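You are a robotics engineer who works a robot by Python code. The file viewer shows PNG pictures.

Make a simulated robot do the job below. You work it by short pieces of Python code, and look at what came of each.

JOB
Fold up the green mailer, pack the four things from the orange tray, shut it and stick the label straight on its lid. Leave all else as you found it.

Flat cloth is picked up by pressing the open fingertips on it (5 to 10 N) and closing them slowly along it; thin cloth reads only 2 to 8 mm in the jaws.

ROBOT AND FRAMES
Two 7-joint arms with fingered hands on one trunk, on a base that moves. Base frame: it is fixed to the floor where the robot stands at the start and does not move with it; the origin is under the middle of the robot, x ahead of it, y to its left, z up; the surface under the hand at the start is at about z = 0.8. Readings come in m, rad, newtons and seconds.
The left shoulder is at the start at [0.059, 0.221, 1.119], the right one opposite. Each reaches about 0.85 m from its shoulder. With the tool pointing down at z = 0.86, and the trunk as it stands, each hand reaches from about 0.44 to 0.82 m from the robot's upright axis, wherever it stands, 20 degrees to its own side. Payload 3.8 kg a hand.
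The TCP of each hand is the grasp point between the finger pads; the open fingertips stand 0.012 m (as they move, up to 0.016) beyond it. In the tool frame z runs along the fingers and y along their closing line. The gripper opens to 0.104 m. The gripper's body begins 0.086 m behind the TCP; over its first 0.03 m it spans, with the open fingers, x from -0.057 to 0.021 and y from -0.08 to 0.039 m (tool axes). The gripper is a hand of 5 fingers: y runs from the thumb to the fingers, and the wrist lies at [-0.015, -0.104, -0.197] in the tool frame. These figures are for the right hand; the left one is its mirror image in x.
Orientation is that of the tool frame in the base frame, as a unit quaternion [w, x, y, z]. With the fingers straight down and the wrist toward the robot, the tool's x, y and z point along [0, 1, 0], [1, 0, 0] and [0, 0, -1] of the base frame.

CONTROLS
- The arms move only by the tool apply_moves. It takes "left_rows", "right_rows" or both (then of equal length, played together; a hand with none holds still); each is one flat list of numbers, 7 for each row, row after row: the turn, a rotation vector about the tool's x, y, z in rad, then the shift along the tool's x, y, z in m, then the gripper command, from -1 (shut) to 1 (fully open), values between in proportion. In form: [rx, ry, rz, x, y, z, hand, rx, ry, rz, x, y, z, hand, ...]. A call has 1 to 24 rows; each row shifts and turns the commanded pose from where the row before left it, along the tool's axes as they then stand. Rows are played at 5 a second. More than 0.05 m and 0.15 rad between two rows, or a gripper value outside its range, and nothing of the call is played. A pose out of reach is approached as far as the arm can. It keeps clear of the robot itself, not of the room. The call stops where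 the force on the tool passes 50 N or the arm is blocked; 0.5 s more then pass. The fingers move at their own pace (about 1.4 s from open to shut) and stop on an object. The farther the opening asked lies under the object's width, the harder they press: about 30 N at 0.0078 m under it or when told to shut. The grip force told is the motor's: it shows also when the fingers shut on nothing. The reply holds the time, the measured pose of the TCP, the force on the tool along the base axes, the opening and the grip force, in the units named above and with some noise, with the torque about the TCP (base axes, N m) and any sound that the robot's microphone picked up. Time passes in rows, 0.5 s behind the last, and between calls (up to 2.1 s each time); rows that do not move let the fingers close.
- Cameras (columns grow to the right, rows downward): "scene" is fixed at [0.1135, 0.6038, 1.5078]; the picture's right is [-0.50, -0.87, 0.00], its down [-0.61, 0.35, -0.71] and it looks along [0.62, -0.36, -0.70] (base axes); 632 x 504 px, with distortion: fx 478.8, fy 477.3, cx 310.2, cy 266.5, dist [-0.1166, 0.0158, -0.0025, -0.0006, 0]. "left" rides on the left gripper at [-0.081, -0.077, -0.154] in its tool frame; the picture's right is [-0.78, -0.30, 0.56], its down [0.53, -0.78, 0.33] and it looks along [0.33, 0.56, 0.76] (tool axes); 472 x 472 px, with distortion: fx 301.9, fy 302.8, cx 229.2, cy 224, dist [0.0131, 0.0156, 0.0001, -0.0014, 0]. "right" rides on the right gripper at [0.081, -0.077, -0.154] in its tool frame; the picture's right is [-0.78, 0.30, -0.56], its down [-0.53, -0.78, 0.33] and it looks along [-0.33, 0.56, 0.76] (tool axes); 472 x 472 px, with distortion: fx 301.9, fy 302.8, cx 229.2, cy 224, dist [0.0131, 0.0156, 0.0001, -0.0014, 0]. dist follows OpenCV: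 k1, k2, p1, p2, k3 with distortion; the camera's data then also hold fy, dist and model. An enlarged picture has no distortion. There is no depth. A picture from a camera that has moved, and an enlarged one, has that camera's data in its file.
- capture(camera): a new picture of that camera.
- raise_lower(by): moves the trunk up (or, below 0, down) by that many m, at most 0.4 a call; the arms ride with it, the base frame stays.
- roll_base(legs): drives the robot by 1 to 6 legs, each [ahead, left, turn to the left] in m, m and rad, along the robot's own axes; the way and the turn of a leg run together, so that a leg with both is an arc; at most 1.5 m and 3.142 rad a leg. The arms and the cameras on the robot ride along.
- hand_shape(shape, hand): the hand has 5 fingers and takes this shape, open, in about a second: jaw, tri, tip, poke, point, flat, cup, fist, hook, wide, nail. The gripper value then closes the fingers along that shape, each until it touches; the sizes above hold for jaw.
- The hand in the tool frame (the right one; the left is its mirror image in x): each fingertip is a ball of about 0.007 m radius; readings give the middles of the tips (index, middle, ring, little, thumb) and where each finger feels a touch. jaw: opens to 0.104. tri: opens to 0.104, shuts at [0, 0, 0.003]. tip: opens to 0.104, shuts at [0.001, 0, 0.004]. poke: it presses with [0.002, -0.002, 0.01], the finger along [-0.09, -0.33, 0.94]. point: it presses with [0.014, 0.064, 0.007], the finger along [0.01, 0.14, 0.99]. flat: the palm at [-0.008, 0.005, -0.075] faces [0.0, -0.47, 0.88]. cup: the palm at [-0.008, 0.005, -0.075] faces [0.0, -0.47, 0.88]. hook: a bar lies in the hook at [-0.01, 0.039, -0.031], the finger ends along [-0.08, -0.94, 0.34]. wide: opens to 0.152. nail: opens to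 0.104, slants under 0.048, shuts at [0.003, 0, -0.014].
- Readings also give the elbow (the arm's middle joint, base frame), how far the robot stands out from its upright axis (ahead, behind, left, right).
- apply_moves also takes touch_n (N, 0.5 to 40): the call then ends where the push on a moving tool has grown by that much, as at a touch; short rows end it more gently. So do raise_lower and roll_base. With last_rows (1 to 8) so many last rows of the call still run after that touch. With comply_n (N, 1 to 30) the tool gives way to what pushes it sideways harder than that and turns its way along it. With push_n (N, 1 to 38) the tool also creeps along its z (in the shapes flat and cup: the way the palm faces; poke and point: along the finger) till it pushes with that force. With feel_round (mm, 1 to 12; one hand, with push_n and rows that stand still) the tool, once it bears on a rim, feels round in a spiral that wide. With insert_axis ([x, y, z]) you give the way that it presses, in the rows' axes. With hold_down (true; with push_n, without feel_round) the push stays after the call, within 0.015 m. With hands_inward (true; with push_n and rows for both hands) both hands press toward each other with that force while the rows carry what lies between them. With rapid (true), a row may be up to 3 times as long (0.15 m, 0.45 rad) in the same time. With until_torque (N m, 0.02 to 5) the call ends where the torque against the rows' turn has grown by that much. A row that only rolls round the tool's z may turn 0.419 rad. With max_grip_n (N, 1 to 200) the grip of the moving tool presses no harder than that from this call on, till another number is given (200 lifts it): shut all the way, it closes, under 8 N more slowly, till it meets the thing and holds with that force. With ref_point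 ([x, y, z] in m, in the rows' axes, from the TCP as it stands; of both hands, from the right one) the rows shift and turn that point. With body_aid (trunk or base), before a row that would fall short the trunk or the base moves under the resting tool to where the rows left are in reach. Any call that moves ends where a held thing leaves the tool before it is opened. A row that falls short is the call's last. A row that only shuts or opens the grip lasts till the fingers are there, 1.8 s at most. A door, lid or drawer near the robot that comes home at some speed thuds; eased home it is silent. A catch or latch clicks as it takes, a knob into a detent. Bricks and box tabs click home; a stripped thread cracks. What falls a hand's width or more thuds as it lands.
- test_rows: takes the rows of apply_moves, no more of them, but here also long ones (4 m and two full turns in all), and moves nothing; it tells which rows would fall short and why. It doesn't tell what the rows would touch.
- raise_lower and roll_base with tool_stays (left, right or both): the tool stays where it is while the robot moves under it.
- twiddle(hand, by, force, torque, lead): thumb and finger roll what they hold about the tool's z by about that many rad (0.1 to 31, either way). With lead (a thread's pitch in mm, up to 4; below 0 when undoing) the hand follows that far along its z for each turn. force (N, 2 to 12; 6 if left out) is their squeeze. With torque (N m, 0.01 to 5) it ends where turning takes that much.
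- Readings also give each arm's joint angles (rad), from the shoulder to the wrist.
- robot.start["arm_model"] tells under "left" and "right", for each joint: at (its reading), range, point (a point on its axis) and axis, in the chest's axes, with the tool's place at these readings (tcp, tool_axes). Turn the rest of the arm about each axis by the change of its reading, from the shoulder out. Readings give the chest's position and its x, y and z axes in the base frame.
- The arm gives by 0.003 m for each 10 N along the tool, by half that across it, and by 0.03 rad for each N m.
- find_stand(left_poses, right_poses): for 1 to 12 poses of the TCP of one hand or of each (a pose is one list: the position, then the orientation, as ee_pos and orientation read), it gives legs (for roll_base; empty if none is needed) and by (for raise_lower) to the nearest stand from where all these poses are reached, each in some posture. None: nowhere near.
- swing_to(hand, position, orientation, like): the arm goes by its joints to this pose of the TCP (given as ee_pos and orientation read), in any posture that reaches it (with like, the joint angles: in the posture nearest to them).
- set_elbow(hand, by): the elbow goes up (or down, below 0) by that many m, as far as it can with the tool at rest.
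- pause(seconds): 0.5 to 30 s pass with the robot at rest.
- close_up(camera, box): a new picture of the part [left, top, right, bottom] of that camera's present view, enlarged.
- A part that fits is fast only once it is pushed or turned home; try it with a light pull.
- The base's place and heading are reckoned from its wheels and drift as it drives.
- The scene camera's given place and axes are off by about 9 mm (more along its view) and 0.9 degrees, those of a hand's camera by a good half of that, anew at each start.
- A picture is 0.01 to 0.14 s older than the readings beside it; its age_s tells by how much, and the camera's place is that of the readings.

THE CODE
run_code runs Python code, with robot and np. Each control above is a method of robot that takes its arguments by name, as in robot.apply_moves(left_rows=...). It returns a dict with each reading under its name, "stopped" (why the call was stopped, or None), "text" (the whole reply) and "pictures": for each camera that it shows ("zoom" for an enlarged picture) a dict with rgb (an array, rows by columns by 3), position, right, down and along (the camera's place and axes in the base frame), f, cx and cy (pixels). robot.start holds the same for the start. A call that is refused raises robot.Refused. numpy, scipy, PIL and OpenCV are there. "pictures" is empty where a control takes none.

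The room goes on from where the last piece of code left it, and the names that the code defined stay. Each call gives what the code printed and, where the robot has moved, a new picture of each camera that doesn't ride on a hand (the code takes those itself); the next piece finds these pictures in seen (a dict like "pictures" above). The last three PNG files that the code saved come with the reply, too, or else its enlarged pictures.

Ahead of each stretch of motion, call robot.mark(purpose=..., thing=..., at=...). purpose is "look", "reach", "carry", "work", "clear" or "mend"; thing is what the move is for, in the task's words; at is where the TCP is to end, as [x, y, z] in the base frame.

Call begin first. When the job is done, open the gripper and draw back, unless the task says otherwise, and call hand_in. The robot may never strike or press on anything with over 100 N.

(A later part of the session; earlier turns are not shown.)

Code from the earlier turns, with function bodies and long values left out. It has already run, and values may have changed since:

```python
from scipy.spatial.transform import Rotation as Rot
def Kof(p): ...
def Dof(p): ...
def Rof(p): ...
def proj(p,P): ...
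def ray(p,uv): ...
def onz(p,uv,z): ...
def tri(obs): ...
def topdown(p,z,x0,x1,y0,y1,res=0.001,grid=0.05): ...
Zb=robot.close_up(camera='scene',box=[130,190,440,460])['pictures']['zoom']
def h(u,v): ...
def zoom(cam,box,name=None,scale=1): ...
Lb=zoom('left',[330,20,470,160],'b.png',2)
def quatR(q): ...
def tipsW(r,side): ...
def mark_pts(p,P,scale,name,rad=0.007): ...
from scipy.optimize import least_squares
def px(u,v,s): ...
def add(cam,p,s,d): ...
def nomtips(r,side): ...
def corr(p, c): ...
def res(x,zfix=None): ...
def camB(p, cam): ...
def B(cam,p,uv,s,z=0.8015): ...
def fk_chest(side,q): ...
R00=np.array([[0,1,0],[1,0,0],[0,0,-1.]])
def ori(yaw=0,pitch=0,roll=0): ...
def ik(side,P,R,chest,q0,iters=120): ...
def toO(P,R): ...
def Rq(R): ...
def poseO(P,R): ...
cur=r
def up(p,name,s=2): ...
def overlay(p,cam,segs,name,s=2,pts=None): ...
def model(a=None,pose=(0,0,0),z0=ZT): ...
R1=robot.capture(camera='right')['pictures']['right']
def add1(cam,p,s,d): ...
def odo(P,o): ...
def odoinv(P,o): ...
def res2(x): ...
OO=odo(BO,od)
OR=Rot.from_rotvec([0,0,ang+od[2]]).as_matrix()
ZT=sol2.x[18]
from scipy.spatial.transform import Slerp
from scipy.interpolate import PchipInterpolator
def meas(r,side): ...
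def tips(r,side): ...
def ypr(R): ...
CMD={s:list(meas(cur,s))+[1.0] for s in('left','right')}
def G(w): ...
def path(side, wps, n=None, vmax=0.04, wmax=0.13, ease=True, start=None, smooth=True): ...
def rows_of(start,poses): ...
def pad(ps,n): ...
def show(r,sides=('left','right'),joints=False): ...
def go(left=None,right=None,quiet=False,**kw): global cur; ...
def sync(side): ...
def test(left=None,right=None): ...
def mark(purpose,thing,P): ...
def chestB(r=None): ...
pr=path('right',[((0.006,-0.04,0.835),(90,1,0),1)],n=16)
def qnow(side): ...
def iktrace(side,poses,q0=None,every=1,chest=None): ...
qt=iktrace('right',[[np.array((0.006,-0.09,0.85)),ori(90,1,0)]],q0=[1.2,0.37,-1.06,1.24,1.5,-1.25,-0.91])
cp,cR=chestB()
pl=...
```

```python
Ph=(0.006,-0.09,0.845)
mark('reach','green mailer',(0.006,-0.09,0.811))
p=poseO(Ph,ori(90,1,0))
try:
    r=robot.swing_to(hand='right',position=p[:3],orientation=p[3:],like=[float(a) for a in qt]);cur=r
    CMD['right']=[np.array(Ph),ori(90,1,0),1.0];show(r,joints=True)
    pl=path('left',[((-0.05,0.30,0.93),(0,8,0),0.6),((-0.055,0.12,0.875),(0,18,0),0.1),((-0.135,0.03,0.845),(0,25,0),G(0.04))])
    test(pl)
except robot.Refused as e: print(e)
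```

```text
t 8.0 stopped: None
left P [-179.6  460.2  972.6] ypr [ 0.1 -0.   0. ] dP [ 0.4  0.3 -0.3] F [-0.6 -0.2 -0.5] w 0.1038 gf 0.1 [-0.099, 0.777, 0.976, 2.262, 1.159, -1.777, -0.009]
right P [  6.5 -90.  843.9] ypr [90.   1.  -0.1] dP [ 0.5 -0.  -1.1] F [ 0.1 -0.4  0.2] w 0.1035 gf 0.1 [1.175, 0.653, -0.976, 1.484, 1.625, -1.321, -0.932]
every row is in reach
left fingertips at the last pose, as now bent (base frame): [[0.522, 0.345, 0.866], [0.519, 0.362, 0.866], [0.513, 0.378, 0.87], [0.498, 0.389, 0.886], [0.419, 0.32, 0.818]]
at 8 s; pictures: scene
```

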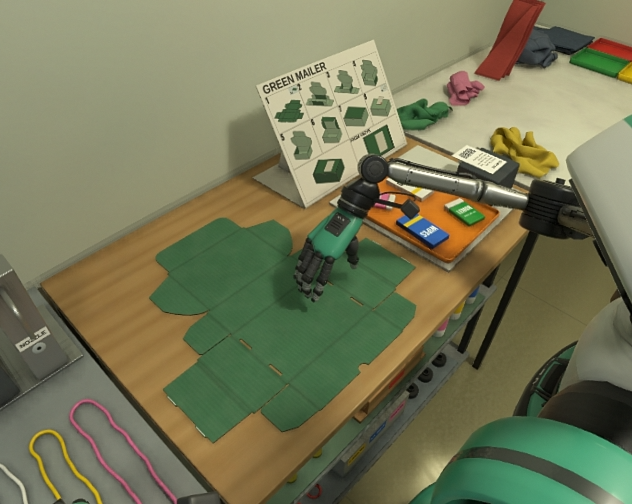

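```python
mark('reach','green mailer front wall',(-0.135,0.03,0.845))
r=robot.hand_shape(shape='nail',hand='left');cur=r;print(r['left_fingertips'])
pr=path('right',[((0.006,-0.09,0.817),None,None)],n=len(pl))
r=go(pl,pr);print(r['left_fingertips'],r['left_joint angles'],np.round(tips(r,'left'),4))
La1=zoom('left',[130,170,360,400],'a.png',2)
R2=robot.capture(camera='right')['pictures']['right'];overlay(R2,'R',model(z0=ZT).values(),'b.png',pts=tips(cur,'left'))
Zj=zoom('scene',[290,290,430,410],'c.png',1.5)
```

```text
[[-0.0004, 0.0578, 0.0035], [0.0088, -0.0041, -0.0455], [0.0258, -0.0058, -0.0509], [0.037, -0.0088, -0.0555], [-0.0002, -0.0586, 0.0021]]
t 12.6 stopped: None
left P [-134.3   28.8  843.3] ypr [ 0.  25.   0.2] dP [ 0.7 -1.2 -1.7] F [-0.1  0.6  0.2] w 0.0412 gf 0.1 
right P [  6.  -89.5 817.4] ypr [90.   0.9 -0.2] dP [-0.   0.5  0.4] F [ 0.6  0.5 -0.7] w 0.1035 gf 0.0 
  | left joints allow a turn about the tool's z of: [5.411, -1.047]
  | right joints allow a turn about the tool's z of: [3.665, -2.094]
[[-0.0011, 0.0284, -0.0136], [0.0091, -0.0045, -0.0471], [0.0252, -0.0069, -0.0545], [0.0365, -0.0074, -0.0621], [-0.0011, -0.0289, -0.0144]] [0.333, 0.464, -1.045, 2.417, -0.588, -1.555, 1.009] [[-0.1143  0.0276  0.8676]
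 [-0.1583  0.0378  0.8841]
 [-0.1636  0.0538  0.8898]
 [-0.1673  0.0651  0.8966]
 [-0.1665  0.0277  0.8441]]
at 13 s; pictures: scene, a.png, b.png, c.png
```

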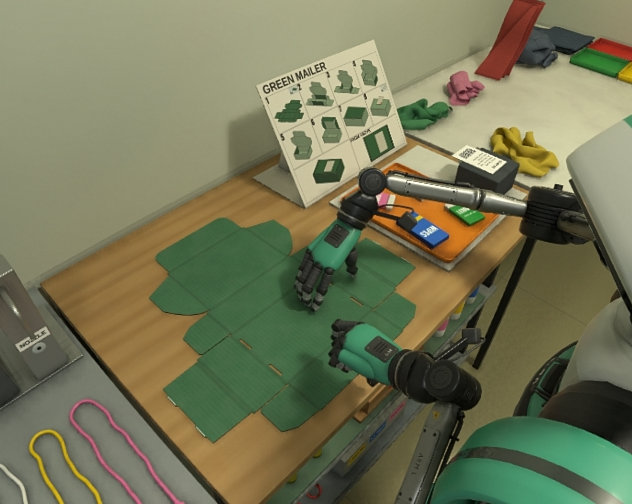

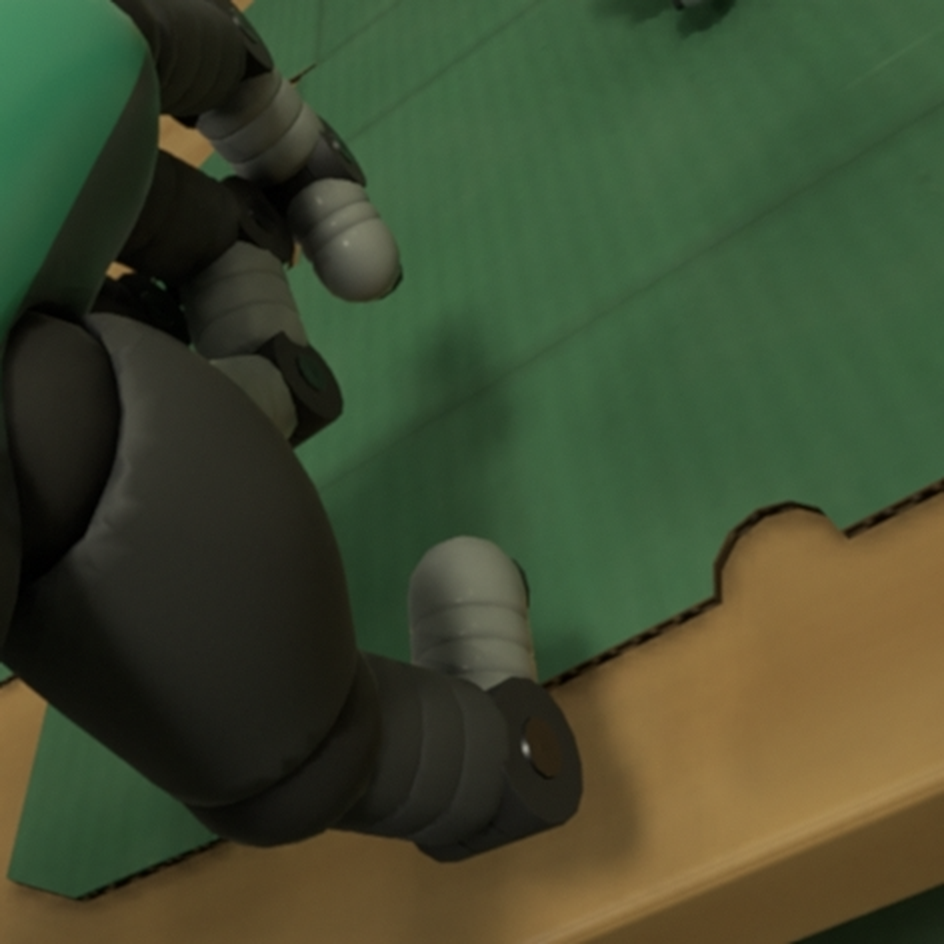

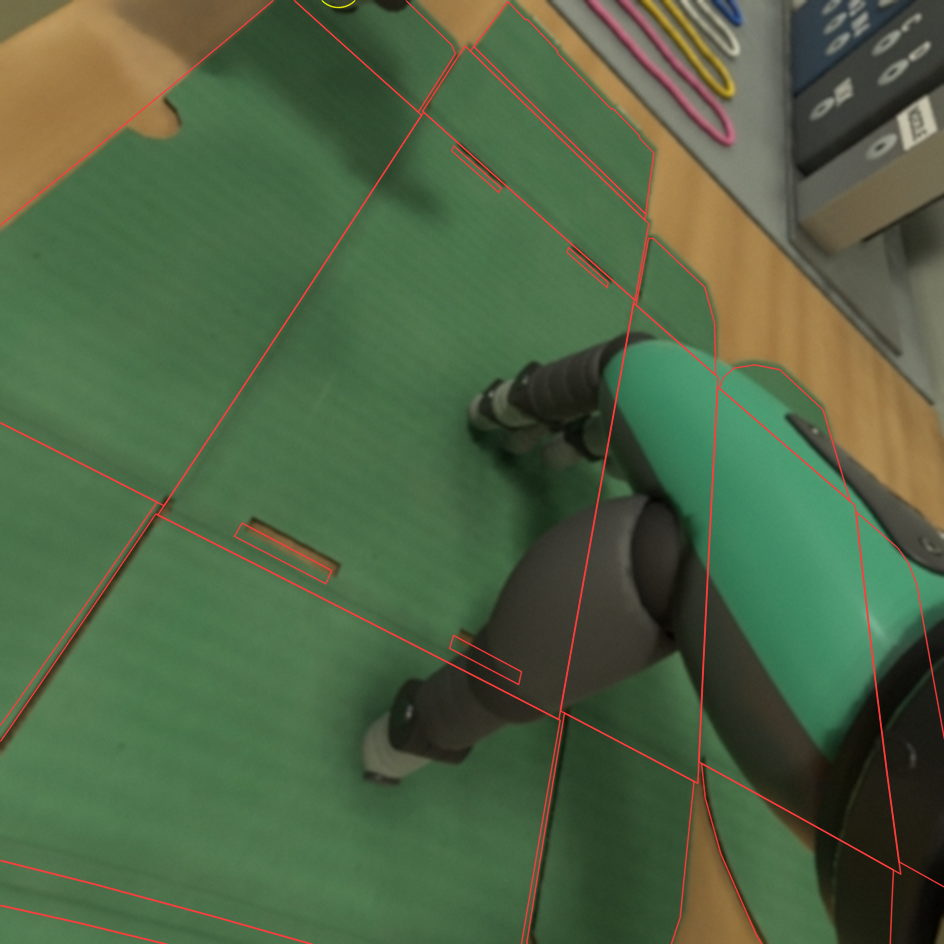

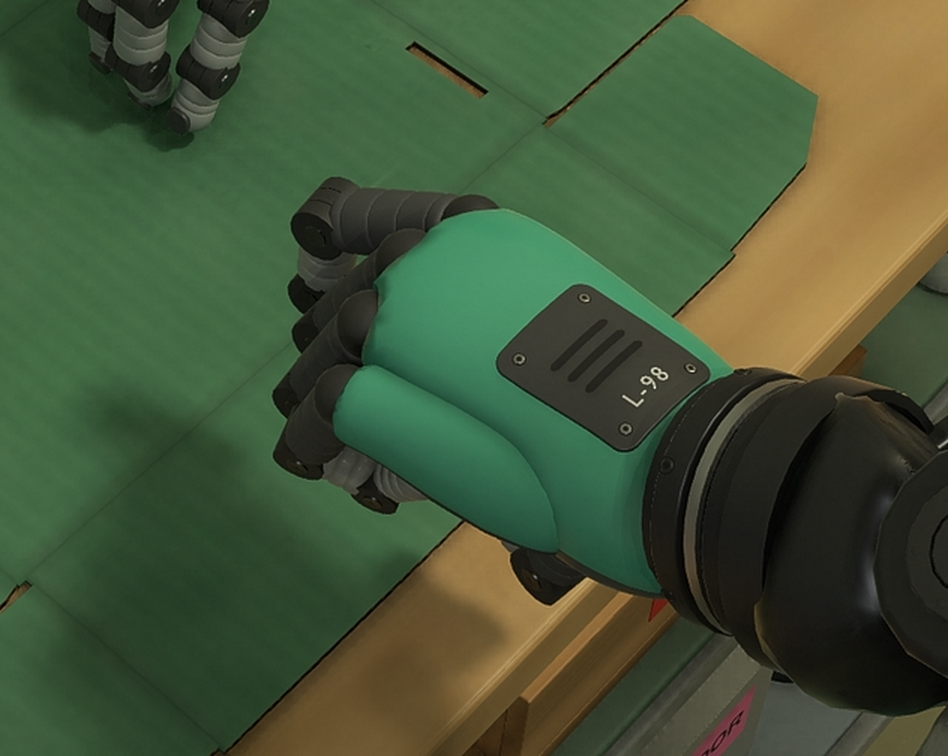

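```python
def tool_pt(p,cam,r,side,uv,s,xplane):
    q=camB(p,cam);P,R=meas(r,side);o=R.T@(q['position']-P);d=R.T@ray(q,px(*uv,s))[0]
    return o+d*(xplane-o[0])/d[0]
for nm,uv,xp in[('thumb tip',(468,592),-0.001),('thumb IP cap',(542,747),-0.010),('thumb IP cap',(542,747),-0.012),('thumb nail',(524,580),-0.005),('index tip',(352,257),-0.001),('index DIP cap',(340,152),-0.009),('index nail',(398,280),-0.005)]:
    print(nm,np.round(tool_pt(La1,'L',cur,'left',uv,2,xp)*1000,1))
stA=cur
Ri=zoom('right',[60,210,200,350],'a.png',2)
mark('work','green mailer (hold down)',(0.006,-0.09,0.811))
r=go(right=path('right',[((0.006,-0.09,0.8135),None,None)],n=2,ease=False)+[[np.array((0.006,-0.09,0.8135)),CMD['right'][1],1.0]]*5,push_n=14,hold_down=True)
print(r['text']);print(np.round(tips(r,'right'),4))
```

```text
thumb tip [ -1.  -25.8 -16.3]
thumb IP cap [-10.  -49.6 -28.9]
thumb IP cap [-12.  -50.5 -32.9]
thumb nail [ -5.  -24.9  -7.2]
index tip [ -1.   29.8 -16.6]
index DIP cap [ -9.   41.9 -24.3]
index nail [ -5.   24.3 -12.1]
t 14.5 stopped: None
right P [  6.9 -88.5 811.6] ypr [89.9  2.  -0.5] dP [ 0.9  1.5 -1.9] F [ 0.7 -4.3 15.1] w 0.1039 gf 0.1 
  | left_mean force: [-0.23, 0.07, 0.05]
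  | right_mean force: [0.26, -2.12, 14.5]
  | right_still pressing with: 14
  | right_touch: [-, [-0.0074, 0.0603, 0.0128], -, -, [0.0002, -0.0606, 0.0067]]
  | right joints allow a turn about the tool's z of: [3.665, -2.094]
time_s: 14.5
left_ee_pos: [0.468, 0.3342, 0.8453]
left_orientation: [0.128, 0.583, 0.783, 0.175]
left_ft_force: [-0.9, -0.4, -0.3]
left_mean force: [-0.23, 0.07, 0.05]
left_torque: [0.03, 0.03, 0.01]
left_gripper_width: 0.0412
left_finger_force: 0.0
left_shape: nail
left_fingertips: [[-0.0011, 0.0284, -0.0136], [0.0091, -0.0045, -0.0471], [0.0252, -0.0069, -0.0545], [0.037, -0.0086, -0.0607], [-0.0011, -0.028, -0.0151]]
left_joint angles: [0.333, 0.464, -1.044, 2.419, -0.585, -1.555, 1.007]
left_elbow: [0.1102, 0.542, 0.852]
right_ee_pos: [0.6386, 0.2622, 0.8116]
right_orientation: [0.002, -0.144, 0.989, 0.018]
right_ft_force: [1.9, -3.9, 15.1]
right_mean force: [0.26, -2.12, 14.5]
right_still pressing with: 14
right_torque: [0.46, 0.01, -0.01]
right_gripper_width: 0.1039
right_finger_force: 0.1
right_shape: jaw
right_fingertips: [[0.0056, 0.0582, 0.0019], [-0.0113, 0.0575, 0.0034], [-0.0279, 0.0589, -0.0002], [-0.0424, 0.0567, -0.0192], [0.0002, -0.0602, 0.0004]]
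right_touch: [-, [-0.0074, 0.0603, 0.0128], -, -, [0.0002, -0.0606, 0.0067]]
right_joint angles: [1.117, 0.639, -0.977, 1.447, 1.611, -1.269, -0.991]
right_elbow: [0.4685, -0.0861, 0.9846]
right joints allow a turn about the tool's z of: [3.665, -2.094]
trunk travel left (down, up): [-0.2, 0.256]
robot x, y, heading: [0.0965, 0.1906, 0.296]
stands out: [0.601, 0.378, 0.402, 0.455]
chest position: [0.1156, 0.197, 1.1261]
chest axes: [[0.9425, 0.2869, -0.1713], [-0.2912, 0.9567, 0.0003], [0.1639, 0.0496, 0.9852]]
[[ 0.0014 -0.0302  0.8117]
 [ 0.0183 -0.0309  0.8103]
 [ 0.0349 -0.0297  0.8141]
 [ 0.0492 -0.0326  0.8332]
 [ 0.0066 -0.1486  0.8091]]
at 14 s; pictures: scene, a.png
```

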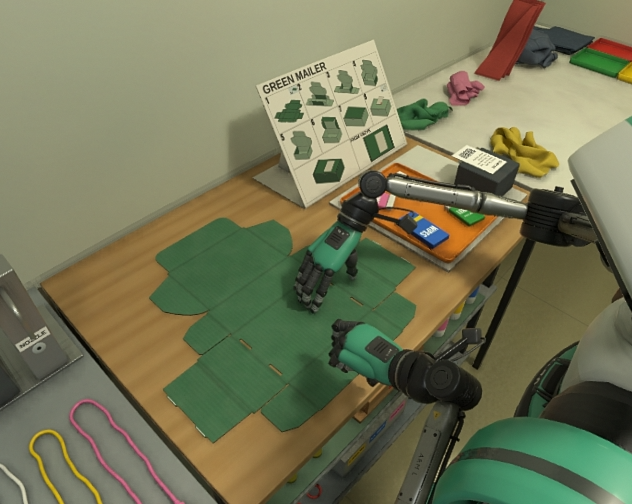

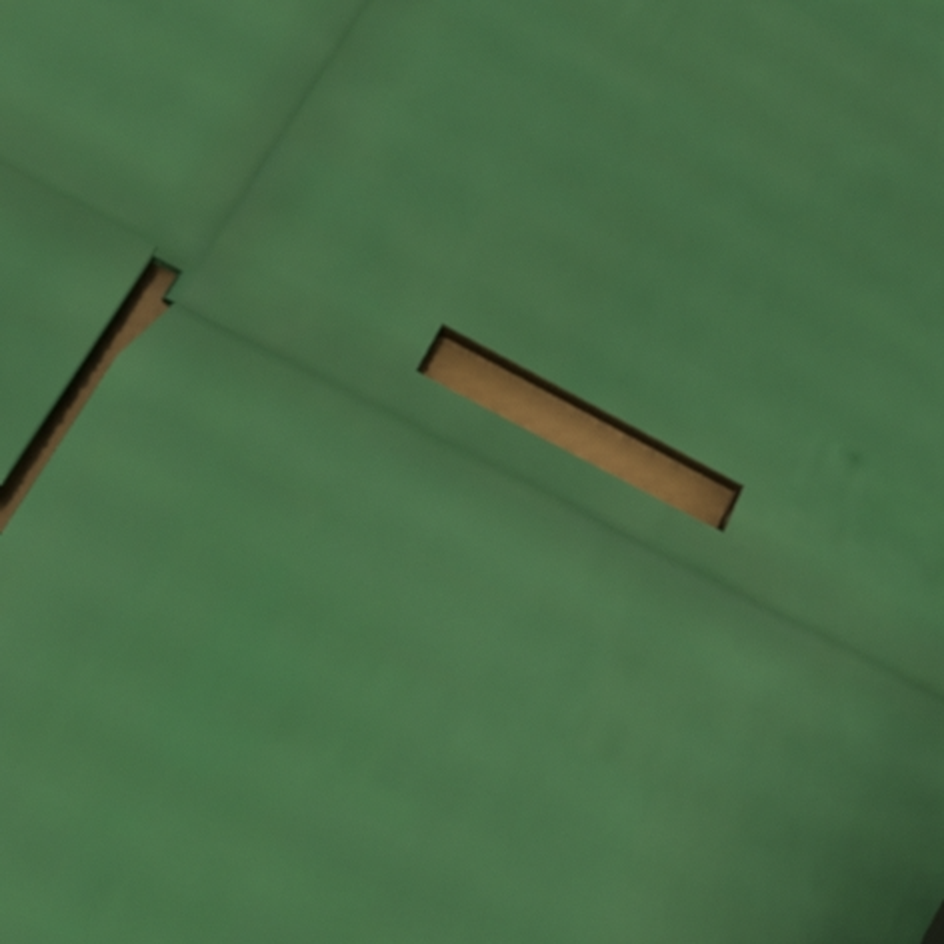

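```python
sync('right')
TH={'left':np.array([-0.001,-0.0287,-0.0147]),'right':np.array([0.001,-0.0287,-0.0147])}
def at(tool_pt_,P,o,g=None):
    R=ori(*o) if len(np.shape(o))==1 else o
    return (np.array(P,float)-R@np.array(tool_pt_),R,g)
mark('reach','green mailer front wall',at(TH['left'],(-0.159,0.03,0.809),(0,22,0))[0])
r=go(path('left',[at(TH['left'],(-0.160,0.03,0.816),(0,22,0))],n=4),quiet=True)
r=go(path('left',[at(TH['left'],(-0.160,0.03,0.804),(0,22,0))],n=8,ease=False),touch_n=2)
print(np.round(tips(r,'left')[4],4),r.get('left_touch'))
La2=zoom('left',[190,260,350,420],'a.png',2)
R3=robot.capture(camera='right')['pictures']['right']
Rj=zoom('right',[60,0,180,120],'b.png',2)
```

```text
t 18.1 stopped: stopped in row 6 (left hand): the force on the tool changed by as much as was asked; the commanded pose now lies on the row's line, as far along as the tool got
left P [-128.7   33.   808.2] ypr [ 0.2 22.   0.2] dP [-0.8  2.   7.1] F [-1.2  0.9  0.9] w 0.0412 gf 0.1 
  | left_touch: [-, -, -, -, [0.001, -0.0521, -0.012]]
  | right_still pressing with: 14
  | right_touch: [-, [-0.0086, 0.0622, 0.0108], -, -, [0.0014, -0.0612, 0.0076]]
  | left joints allow a turn about the tool's z of: [5.411, -1.222]
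  | stopped in row 6 (left hand): the force on the tool changed by as much as was asked; the commanded pose now lies on the row's line, as far along as the tool got
[-0.1608  0.0307  0.8111] [None, None, None, None, [0.001, -0.0521, -0.012]]
at 19 s; pictures: scene, a.png, b.png
```

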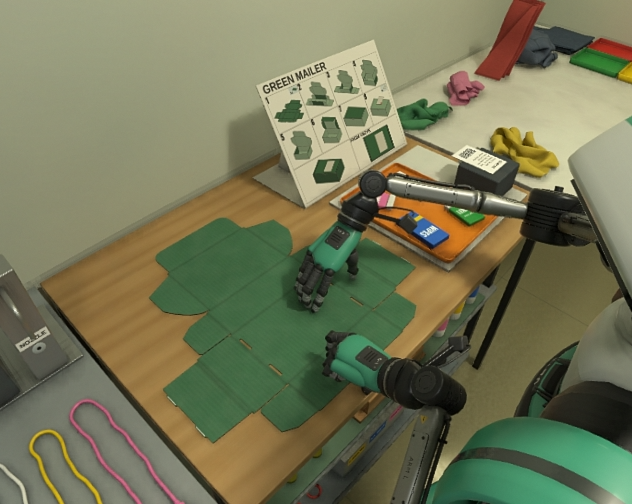

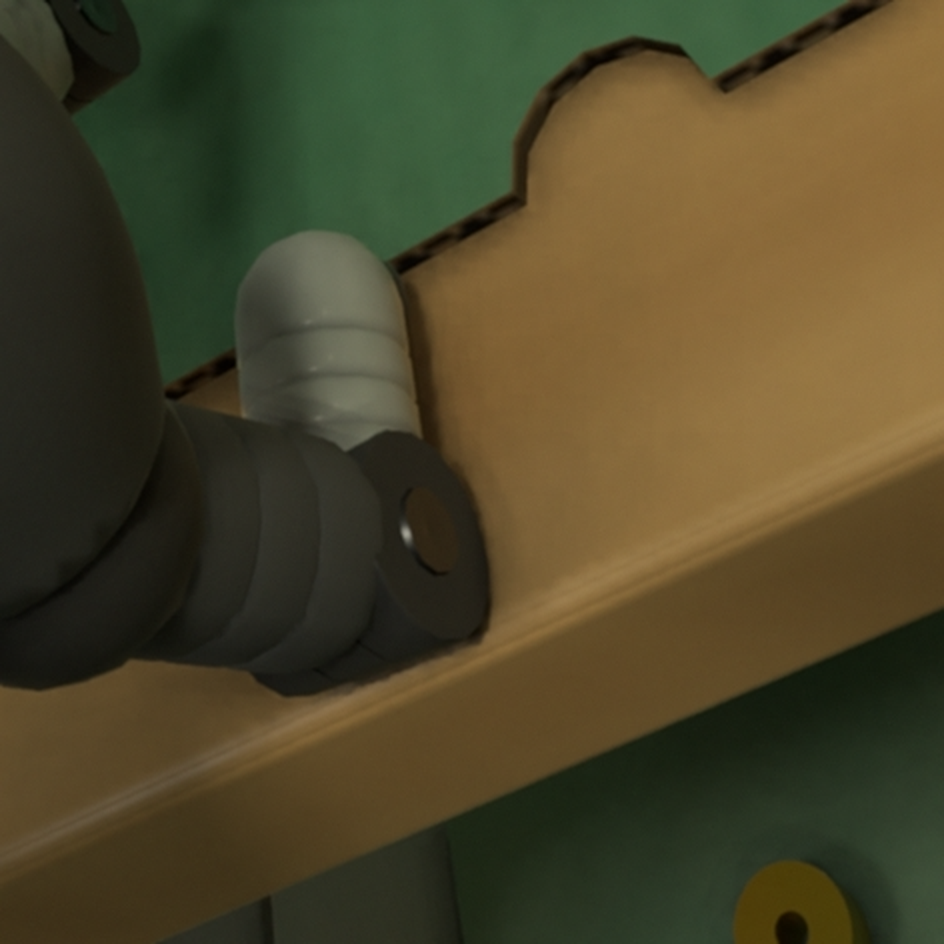

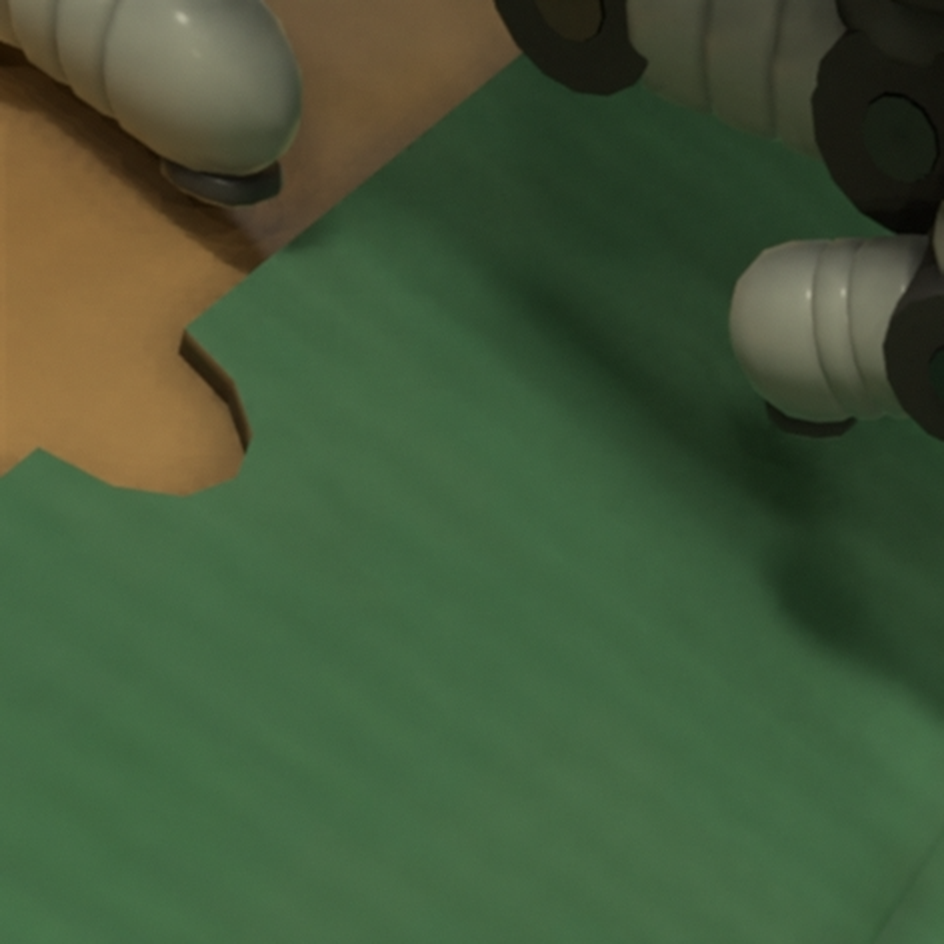

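```python
sync('left')
r=go(path('left',[at(TH['left'],(-0.159,0.03,0.8115),(0,10,0))],n=3,ease=False)+path('left',[at(TH['left'],(-0.159,0.03,0.805),(0,10,0))],n=6,ease=False,start=list(at(TH['left'],(-0.159,0.03,0.8115),(0,10,0),CMD['left'][2]))),touch_n=2)
print(np.round(tips(r,'left')[4],4),r.get('left_touch'),r['left_fingertips'][4])
Rj=zoom('right',[60,0,140,80],'b.png',2)
```

```text
t 23.1 stopped: stopped in row 8 (left hand): the force on the tool changed by as much as was asked; the commanded pose now lies on the row's line, as far along as the tool got
left P [-126.9   28.8  799.5] ypr [ 0.3 10.1 -0.1] dP [ 1.3 -2.2  4. ] F [ 0.1 -0.7 -0.6] w 0.0411 gf 0.1 
  | right_still pressing with: 14
  | right_touch: [-, [-0.0086, 0.0616, 0.011], -, -, [0.0032, -0.0639, 0.0083]]
  | left joints allow a turn about the tool's z of: [4.712, -1.047]
  | stopped in row 8 (left hand): the force on the tool changed by as much as was asked; the commanded pose now lies on the row's line, as far along as the tool got
[-0.1577  0.0265  0.809 ] None [-0.0022, -0.0287, -0.0147]
at 23 s; pictures: scene, b.png
```

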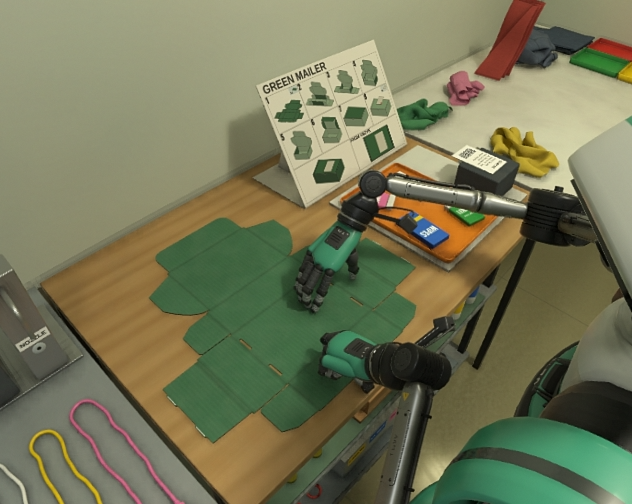

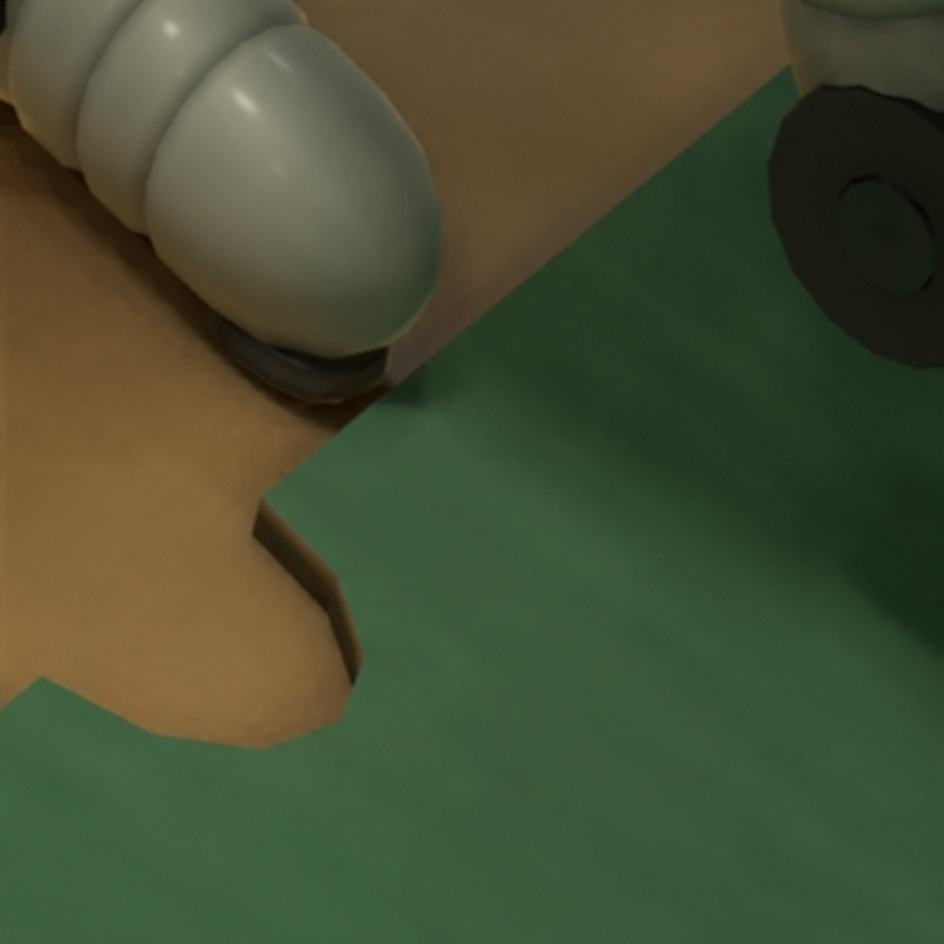

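```python
sync('left')
def rel(side,d,n,hold=0,R=None,g=None):
    P0,R0_,g0=CMD[side];ps=path(side,[(P0+np.array(d),R,g)],n=n,ease=False);return ps+[ps[-1]]*hold
mark('work','green mailer front wall',CMD['left'][0]+np.array([0.008,0,0]))
r=go(rel('left',(0.0075,0,0),4,3),push_n=2)
print(np.round(tips(r,'left')[4],4),r.get('left_touch'),r['left_fingertips'][4],np.round(np.array(r['left_mean force'])@OR,2))
Rj=zoom('right',[60,0,140,80],'b.png',2)
```

```text
t 25.4 stopped: None
left P [-121.2   29.8  798.3] ypr [-0.  10.  -0.1] dP [-1.9  1.  -1.2] F [-7.3  2.8 -0.4] w 0.0416 gf 0.0 
  | left_mean force: [-6.93, -0.21, 0.51]
  | left_touch: [-, -, -, -, [0.0014, -0.0227, -0.0064]]
  | right_mean force: [2.39, -1.84, 13.52]
  | right_still pressing with: 14
  | right_touch: [-, [-0.0078, 0.063, 0.0121], -, -, [0.0034, -0.0642, 0.0074]]
  | left joints allow a turn about the tool's z of: [4.712, -1.047]
[-0.152   0.0277  0.8078] [None, None, None, None, [0.0014, -0.0227, -0.0064]] [-0.0022, -0.0287, -0.0147] [-6.7   1.79  0.51]
at 26 s; pictures: scene, b.png
```

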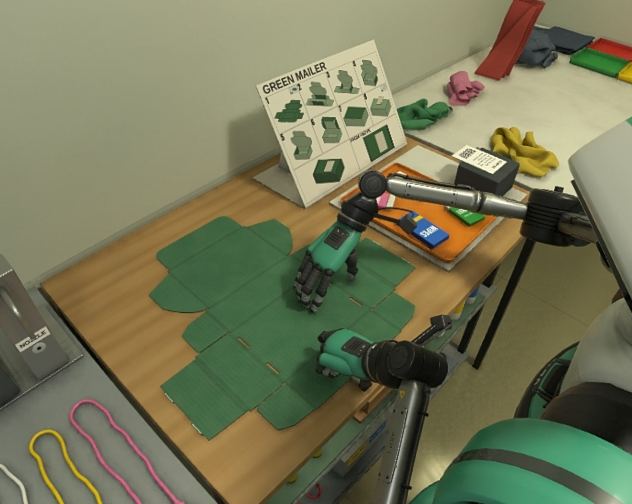

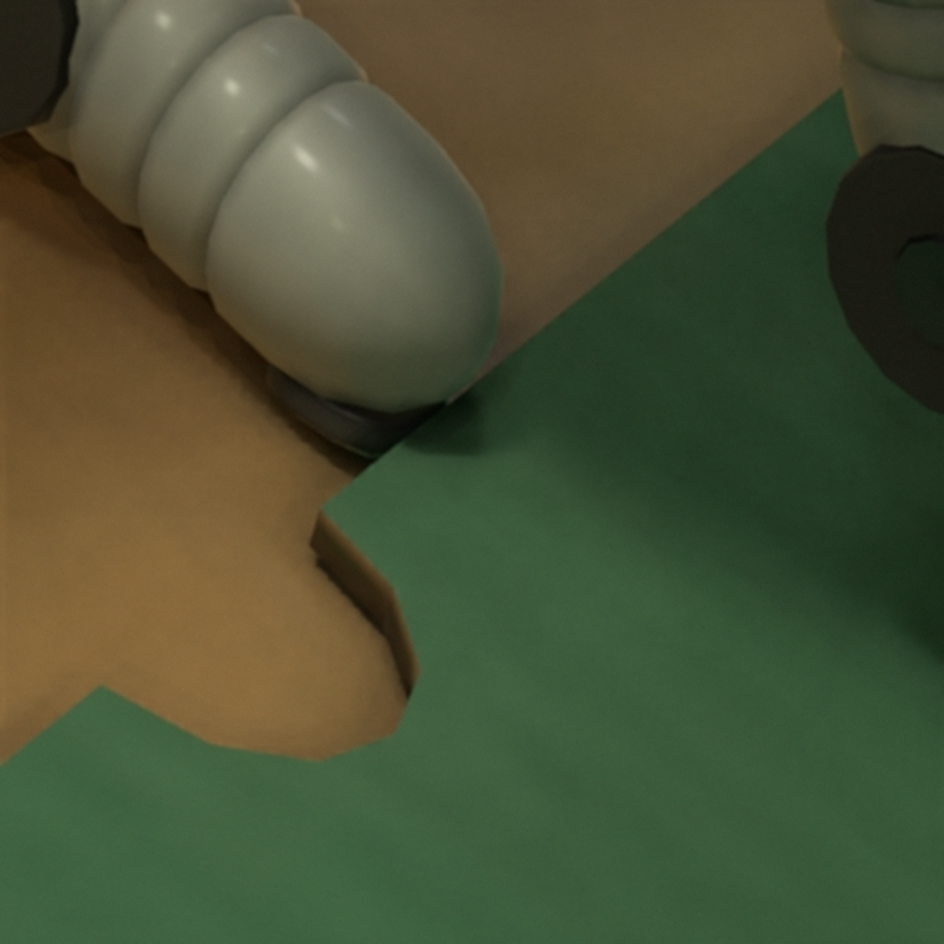

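```python
CMD['left'][0][2]=meas(cur,'left')[0][2]
P0=CMD['left'][0].copy();Rl=CMD['left'][1].copy()
def nailarc(th,s):
    t=np.radians(th);r_=0.0748-s;return np.array([-r_*np.cos(t)-0.0012*np.sin(t),0,r_*np.sin(t)-0.0012*np.cos(t)])
sth=lambda th:np.interp(th,[0,5,30,60,75,90,120],[0.0016,0.0012,0.0015,0.0028,0.006,0.014,0.020])
ps=[[P0+nailarc(th,sth(th))-nailarc(0,0.0016),Rl,CMD['left'][2]] for th in(3,8,14,21,28,35,42,47,50)]
mark('work','green mailer front wall',ps[-1][0])
r=go(ps+[ps[-1]]*2)
print(np.round(tips(r,'left')[4],4),r.get('left_touch'),np.round(np.array(r['left_mean force'])@OR,2))
R3=robot.capture(camera='right')['pictures']['right'];overlay(R3,'R',model(dict(front=50),z0=0.8017).values(),'a.png',pts=tips(cur,'left'))
L3=robot.capture(camera='left')['pictures']['left'];overlay(L3,'L',model(dict(front=50),z0=0.8017).values(),'b.png')
```

```text
t 28.1 stopped: None
left P [-93.6  30.3 854.4] ypr [-0.  10.1 -0.1] dP [0.  1.5 0.2] F [ 0.   0.5 -0.6] w 0.0412 gf 0.0 
  | left_mean force: [0.32, 0.01, 0.15]
  | right_mean force: [1.28, -0.38, 14.02]
  | right_still pressing with: 14
  | right_touch: [-, [-0.0082, 0.0624, 0.0112], -, -, [0.0027, -0.0641, 0.0086]]
  | left joints allow a turn about the tool's z of: [4.538, -0.873]
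[-0.1245  0.0281  0.8639] None [ 0.31 -0.08  0.15]
at 29 s; pictures: scene, a.png, b.png
```

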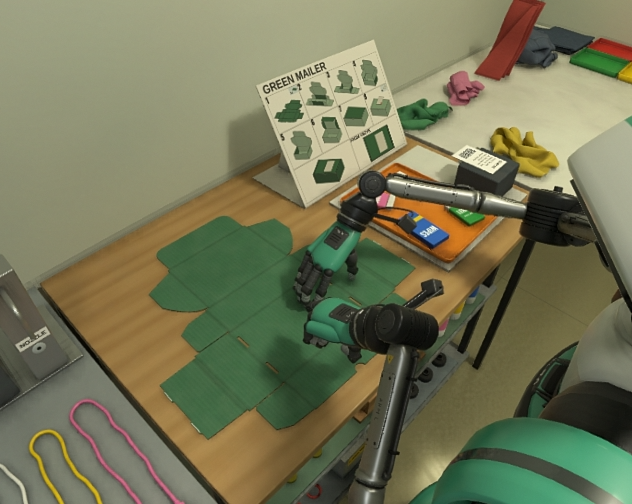

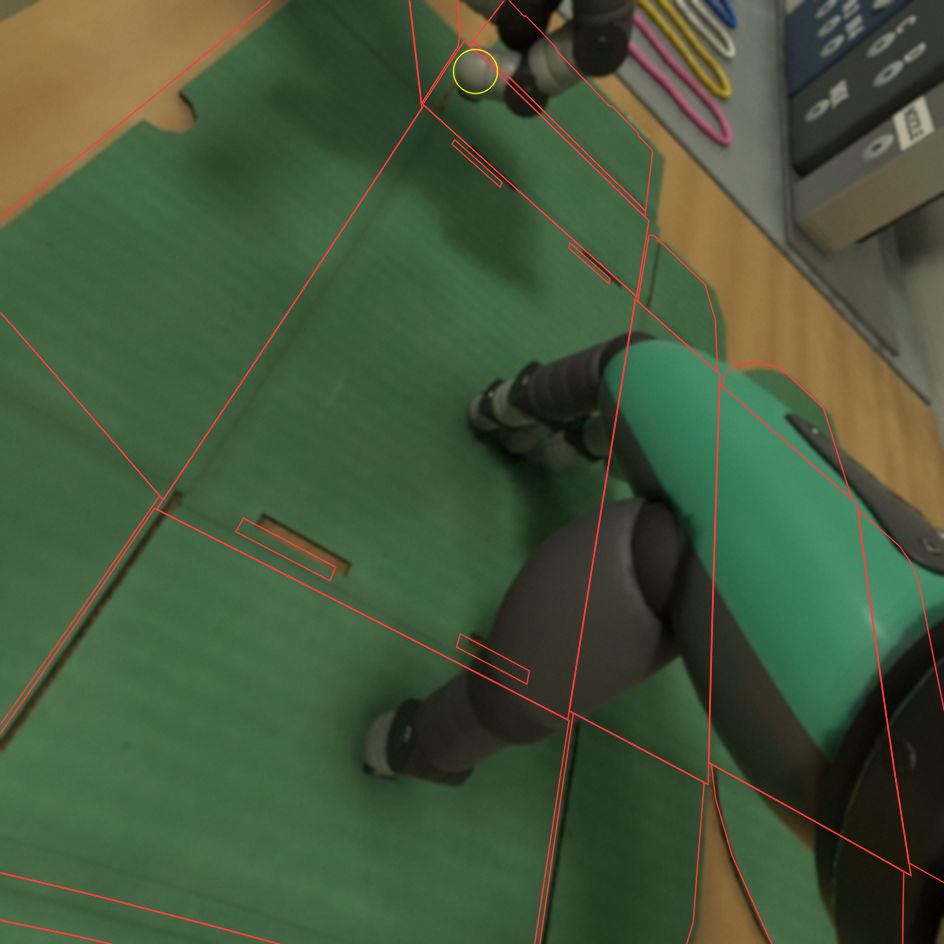

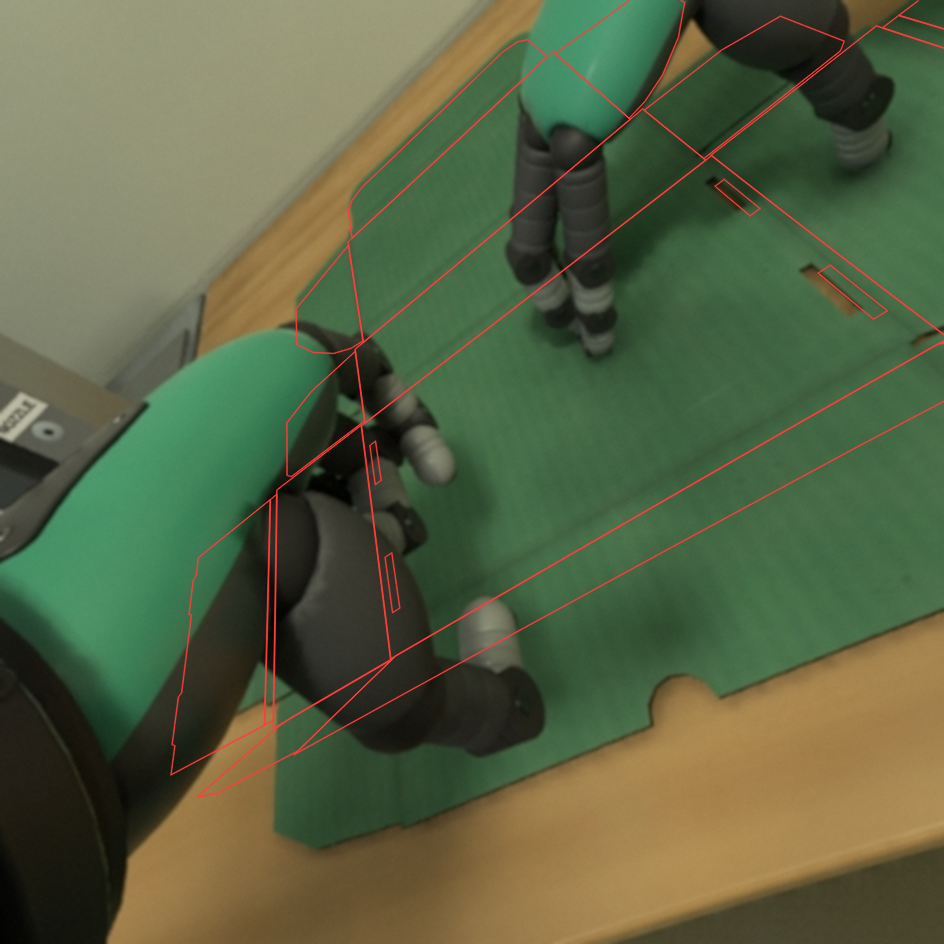

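```python
from scipy.ndimage import map_coordinates,gaussian_filter
def green(p):
    im=p['rgb'].astype(float);return gaussian_filter((im[...,1]-im[...,0])/(im.sum(2)+15),0.7)
def samples(M,keys,step=0.006):
    out=[]
    for k in keys:
        P=M[k]
        for i in range(len(P)-1):
            n=NS.setdefault((k,i),max(1,int(np.linalg.norm(P[i+1]-P[i])/step)))
            for t in (np.arange(n)+.5)/n: out.append((P[i]*(1-t)+P[i+1]*t,P[i+1]-P[i]))
    return np.array([o[0] for o in out]),np.array([o[1]/np.linalg.norm(o[1]) for o in out])
NS={}
def fit(views,A,pose,free=(),keys=None,fitpose=True,rng=(14,8,4,3)):
    A=dict(A);x=np.array(list(pose)+[A.get(k,0) for k in free],float)
    def mk(x):
        a=dict(A);a.update(dict(zip(free,x[3:])));return model(a,x[:3] if fitpose else pose,0.8015)
    ks=keys or [k for k in mk(x) if k not in('base','rL','rR')]
    V=[(camB(p,c),green(p)) for p,c in views]
    for R_ in rng:
        P,T=samples(mk(x),ks);tg=[]
        for q,g in V:
            uv=proj(q,P);t=proj(q,P+T*0.001)-uv;t/=np.linalg.norm(t,axis=1,keepdims=True)+1e-9;n=np.c_[-t[:,1],t[:,0]]
            s=np.arange(-R_,R_+.01,0.5);S=uv[:,None]+n[:,None]*s[None,:,None]
            f=lambda d:map_coordinates(g,[(S+n[:,None]*d)[...,1],(S+n[:,None]*d)[...,0]],order=1,cval=np.nan)
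            a,b=f(-1.2),f(1.2);a2,b2=f(-3),f(3)
            d=np.nan_to_num(np.abs(a-b)*((np.minimum(a2,b2)<-0.06)&(np.maximum(a2,b2)>0.09)))
            j=d.argmax(1);ok=(d.max(1)>0.08)&((P-q['position'])@q['along']>0.04)
            tg.append((q,ok,uv+n*s[j][:,None],n))
        def rs(x):
            P,_=samples(mk(x),ks);return np.concatenate([((proj(q,P[ok])-t[ok])*n[ok]).sum(1) for q,ok,t,n in tg]+[1e-3*(x-x00)])
        x00=x.copy();s_=least_squares(rs,x,loss='cauchy',f_scale=1.0,x_scale=[0.001,0.001]+[0.3]*(len(x)-2));x=s_.x
    print('pose',np.round(x[:2]*1000,1),round(x[2],2),dict(zip(free,np.round(x[3:],1))),'n',[int(t[1].sum()) for t in tg],'med',round(float(np.median(np.abs(s_.fun))),2))
    A.update(dict(zip(free,x[3:])));return A,(tuple(x[:3]) if fitpose else pose)
fit([(Zb,'S')],{},(0,0,0),('front',))
Zs=zoom('scene',[130,190,440,460])
A,POSE=fit([(Zs,'S')],{},(0.003,0.003,-1),('front',))
fit([(L3,'L')],{},POSE,('front',));fit([(R3,'R')],{},POSE,('front',))
overlay(Zs,'S',model(A,POSE).values(),'a.png',1.5)
Lh=zoom('left',[250,270,430,450],'b.png',2)
```

```text
pose [0.  0.6] 0.01 {'front': np.float64(-0.2)} n [314] med 0.49
pose [4.8 1.2] -1.14 {'front': np.float64(-0.2)} n [288] med 0.49
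pose [8.  3.3] -1.23 {'front': np.float64(0.9)} n [132] med 0.51
pose [5.7 6.7] -1.35 {'front': np.float64(-0.2)} n [123] med 0.48
at 33 s; pictures: a.png, b.png
```

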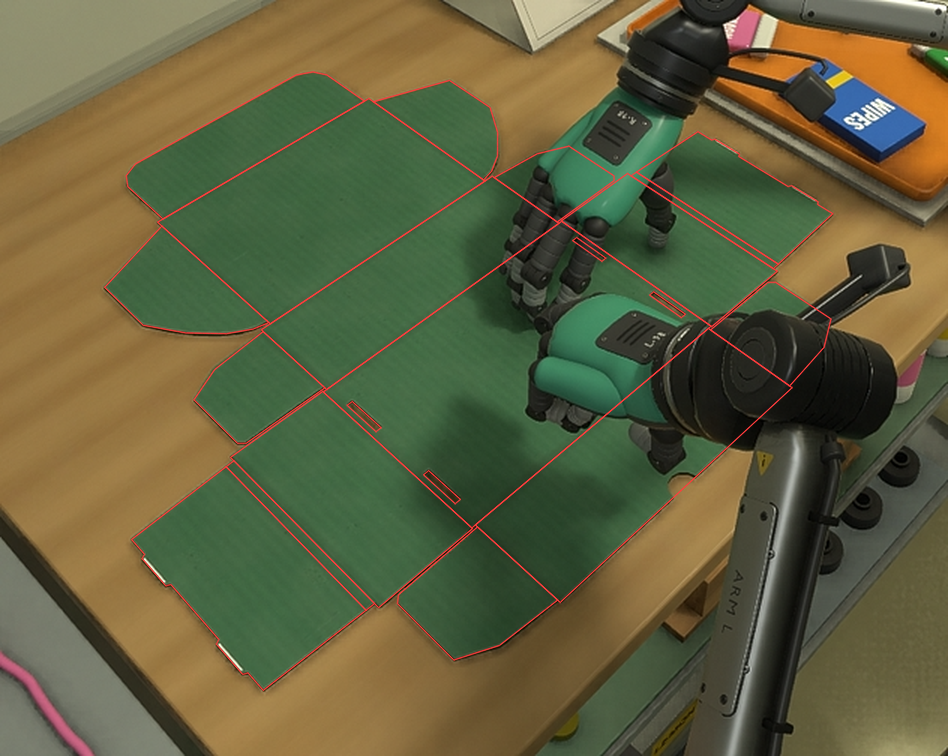

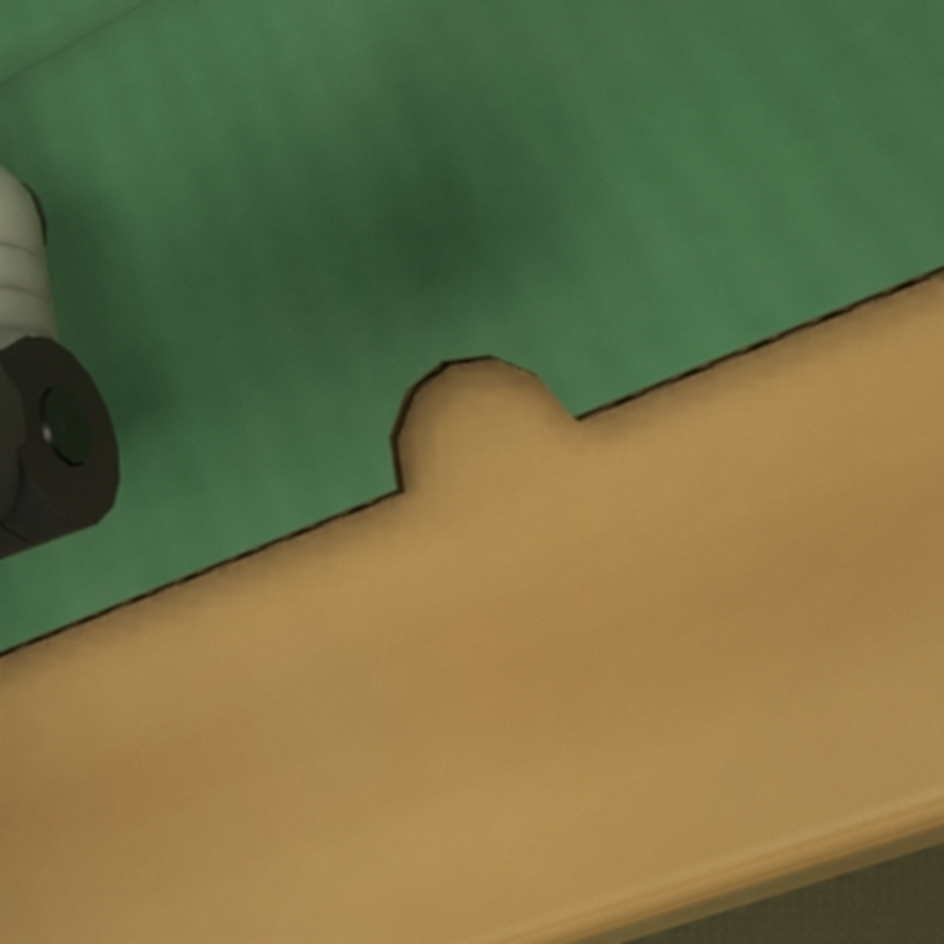

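```python
Rk=zoom('right',[60,0,140,80],'b.png',2)
print(B('R',Rj,(322,511),2),B('R',Rj,(102,686),2))
def edgetargets(q,g,P,T,R_=4):
    uv=proj(q,P);t=proj(q,P+T*0.001)-uv;t/=np.linalg.norm(t,axis=1,keepdims=True)+1e-9;n=np.c_[-t[:,1],t[:,0]]
    s=np.arange(-R_,R_+.01,0.25);S=uv[:,None]+n[:,None]*s[None,:,None]
    f=lambda d:map_coordinates(g,[(S+n[:,None]*d)[...,1],(S+n[:,None]*d)[...,0]],order=1,cval=np.nan)
    a,b=f(-1.2),f(1.2);a2,b2=f(-3),f(3)
    d=np.nan_to_num(np.abs(a-b)*((np.minimum(a2,b2)<-0.06)&(np.maximum(a2,b2)>0.09)))
    j=d.argmax(1);ok=(d.max(1)>0.08)&((P-q['position'])@q['along']>0.04)
    return ok,uv+n*s[j][:,None],n
for nm,p,c in[('R1',R1,'R'),('R2',R2,'R'),('La1',La1,'L'),('La2',La2,'L')]:
    print(nm,end=' ');fit([(p,c)],{},(0,0,0))
print(B('R',Ri,(443,325),2),B('R',Ri,(743,487),2),B('R',Ri,(724,532),2),'expected (-54.8,-107.5) (-24,-107.5) (-24,-111.8)')
print(B('L',La2,(513,195),2),B('L',La2,(716,80),2),B('L',Lb,(516,824),2))
Zk=zoom('scene',[275,215,385,325]);q=camB(Zk,'S');mark_pts(q,tips(cur,'right'),1.5,'a.png')
Zl=zoom('scene',[290,280,400,385]);q=camB(Zl,'S');mark_pts(q,tips(cur,'left'),1.5,'c.png')
```

```text
[-143.9   17.4  801.5] [-144.3   -4.9  801.5]
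R1 pose [-0.8  1.6] -0.07 {} n [150] med 0.47
R2 pose [1.1 4.8] -0.01 {} n [151] med 0.44
La1 pose [3.9 4.6] 0.1 {} n [27] med 0.48
La2 pose [0. 0.] 0.0 {} n [0] med 0.0
[ -52.7 -104.4  801.5] [ -21.8 -104.5  801.5] [ -21.7 -109.1  801.5] expected (-54.8,-107.5) (-24,-107.5) (-24,-111.8)
[-146.1   13.9  801.5] [-146.1   -8.8  801.5] [-143.1   -4.8  801.5]
at 38 s; pictures: b.png, a.png, c.png
```

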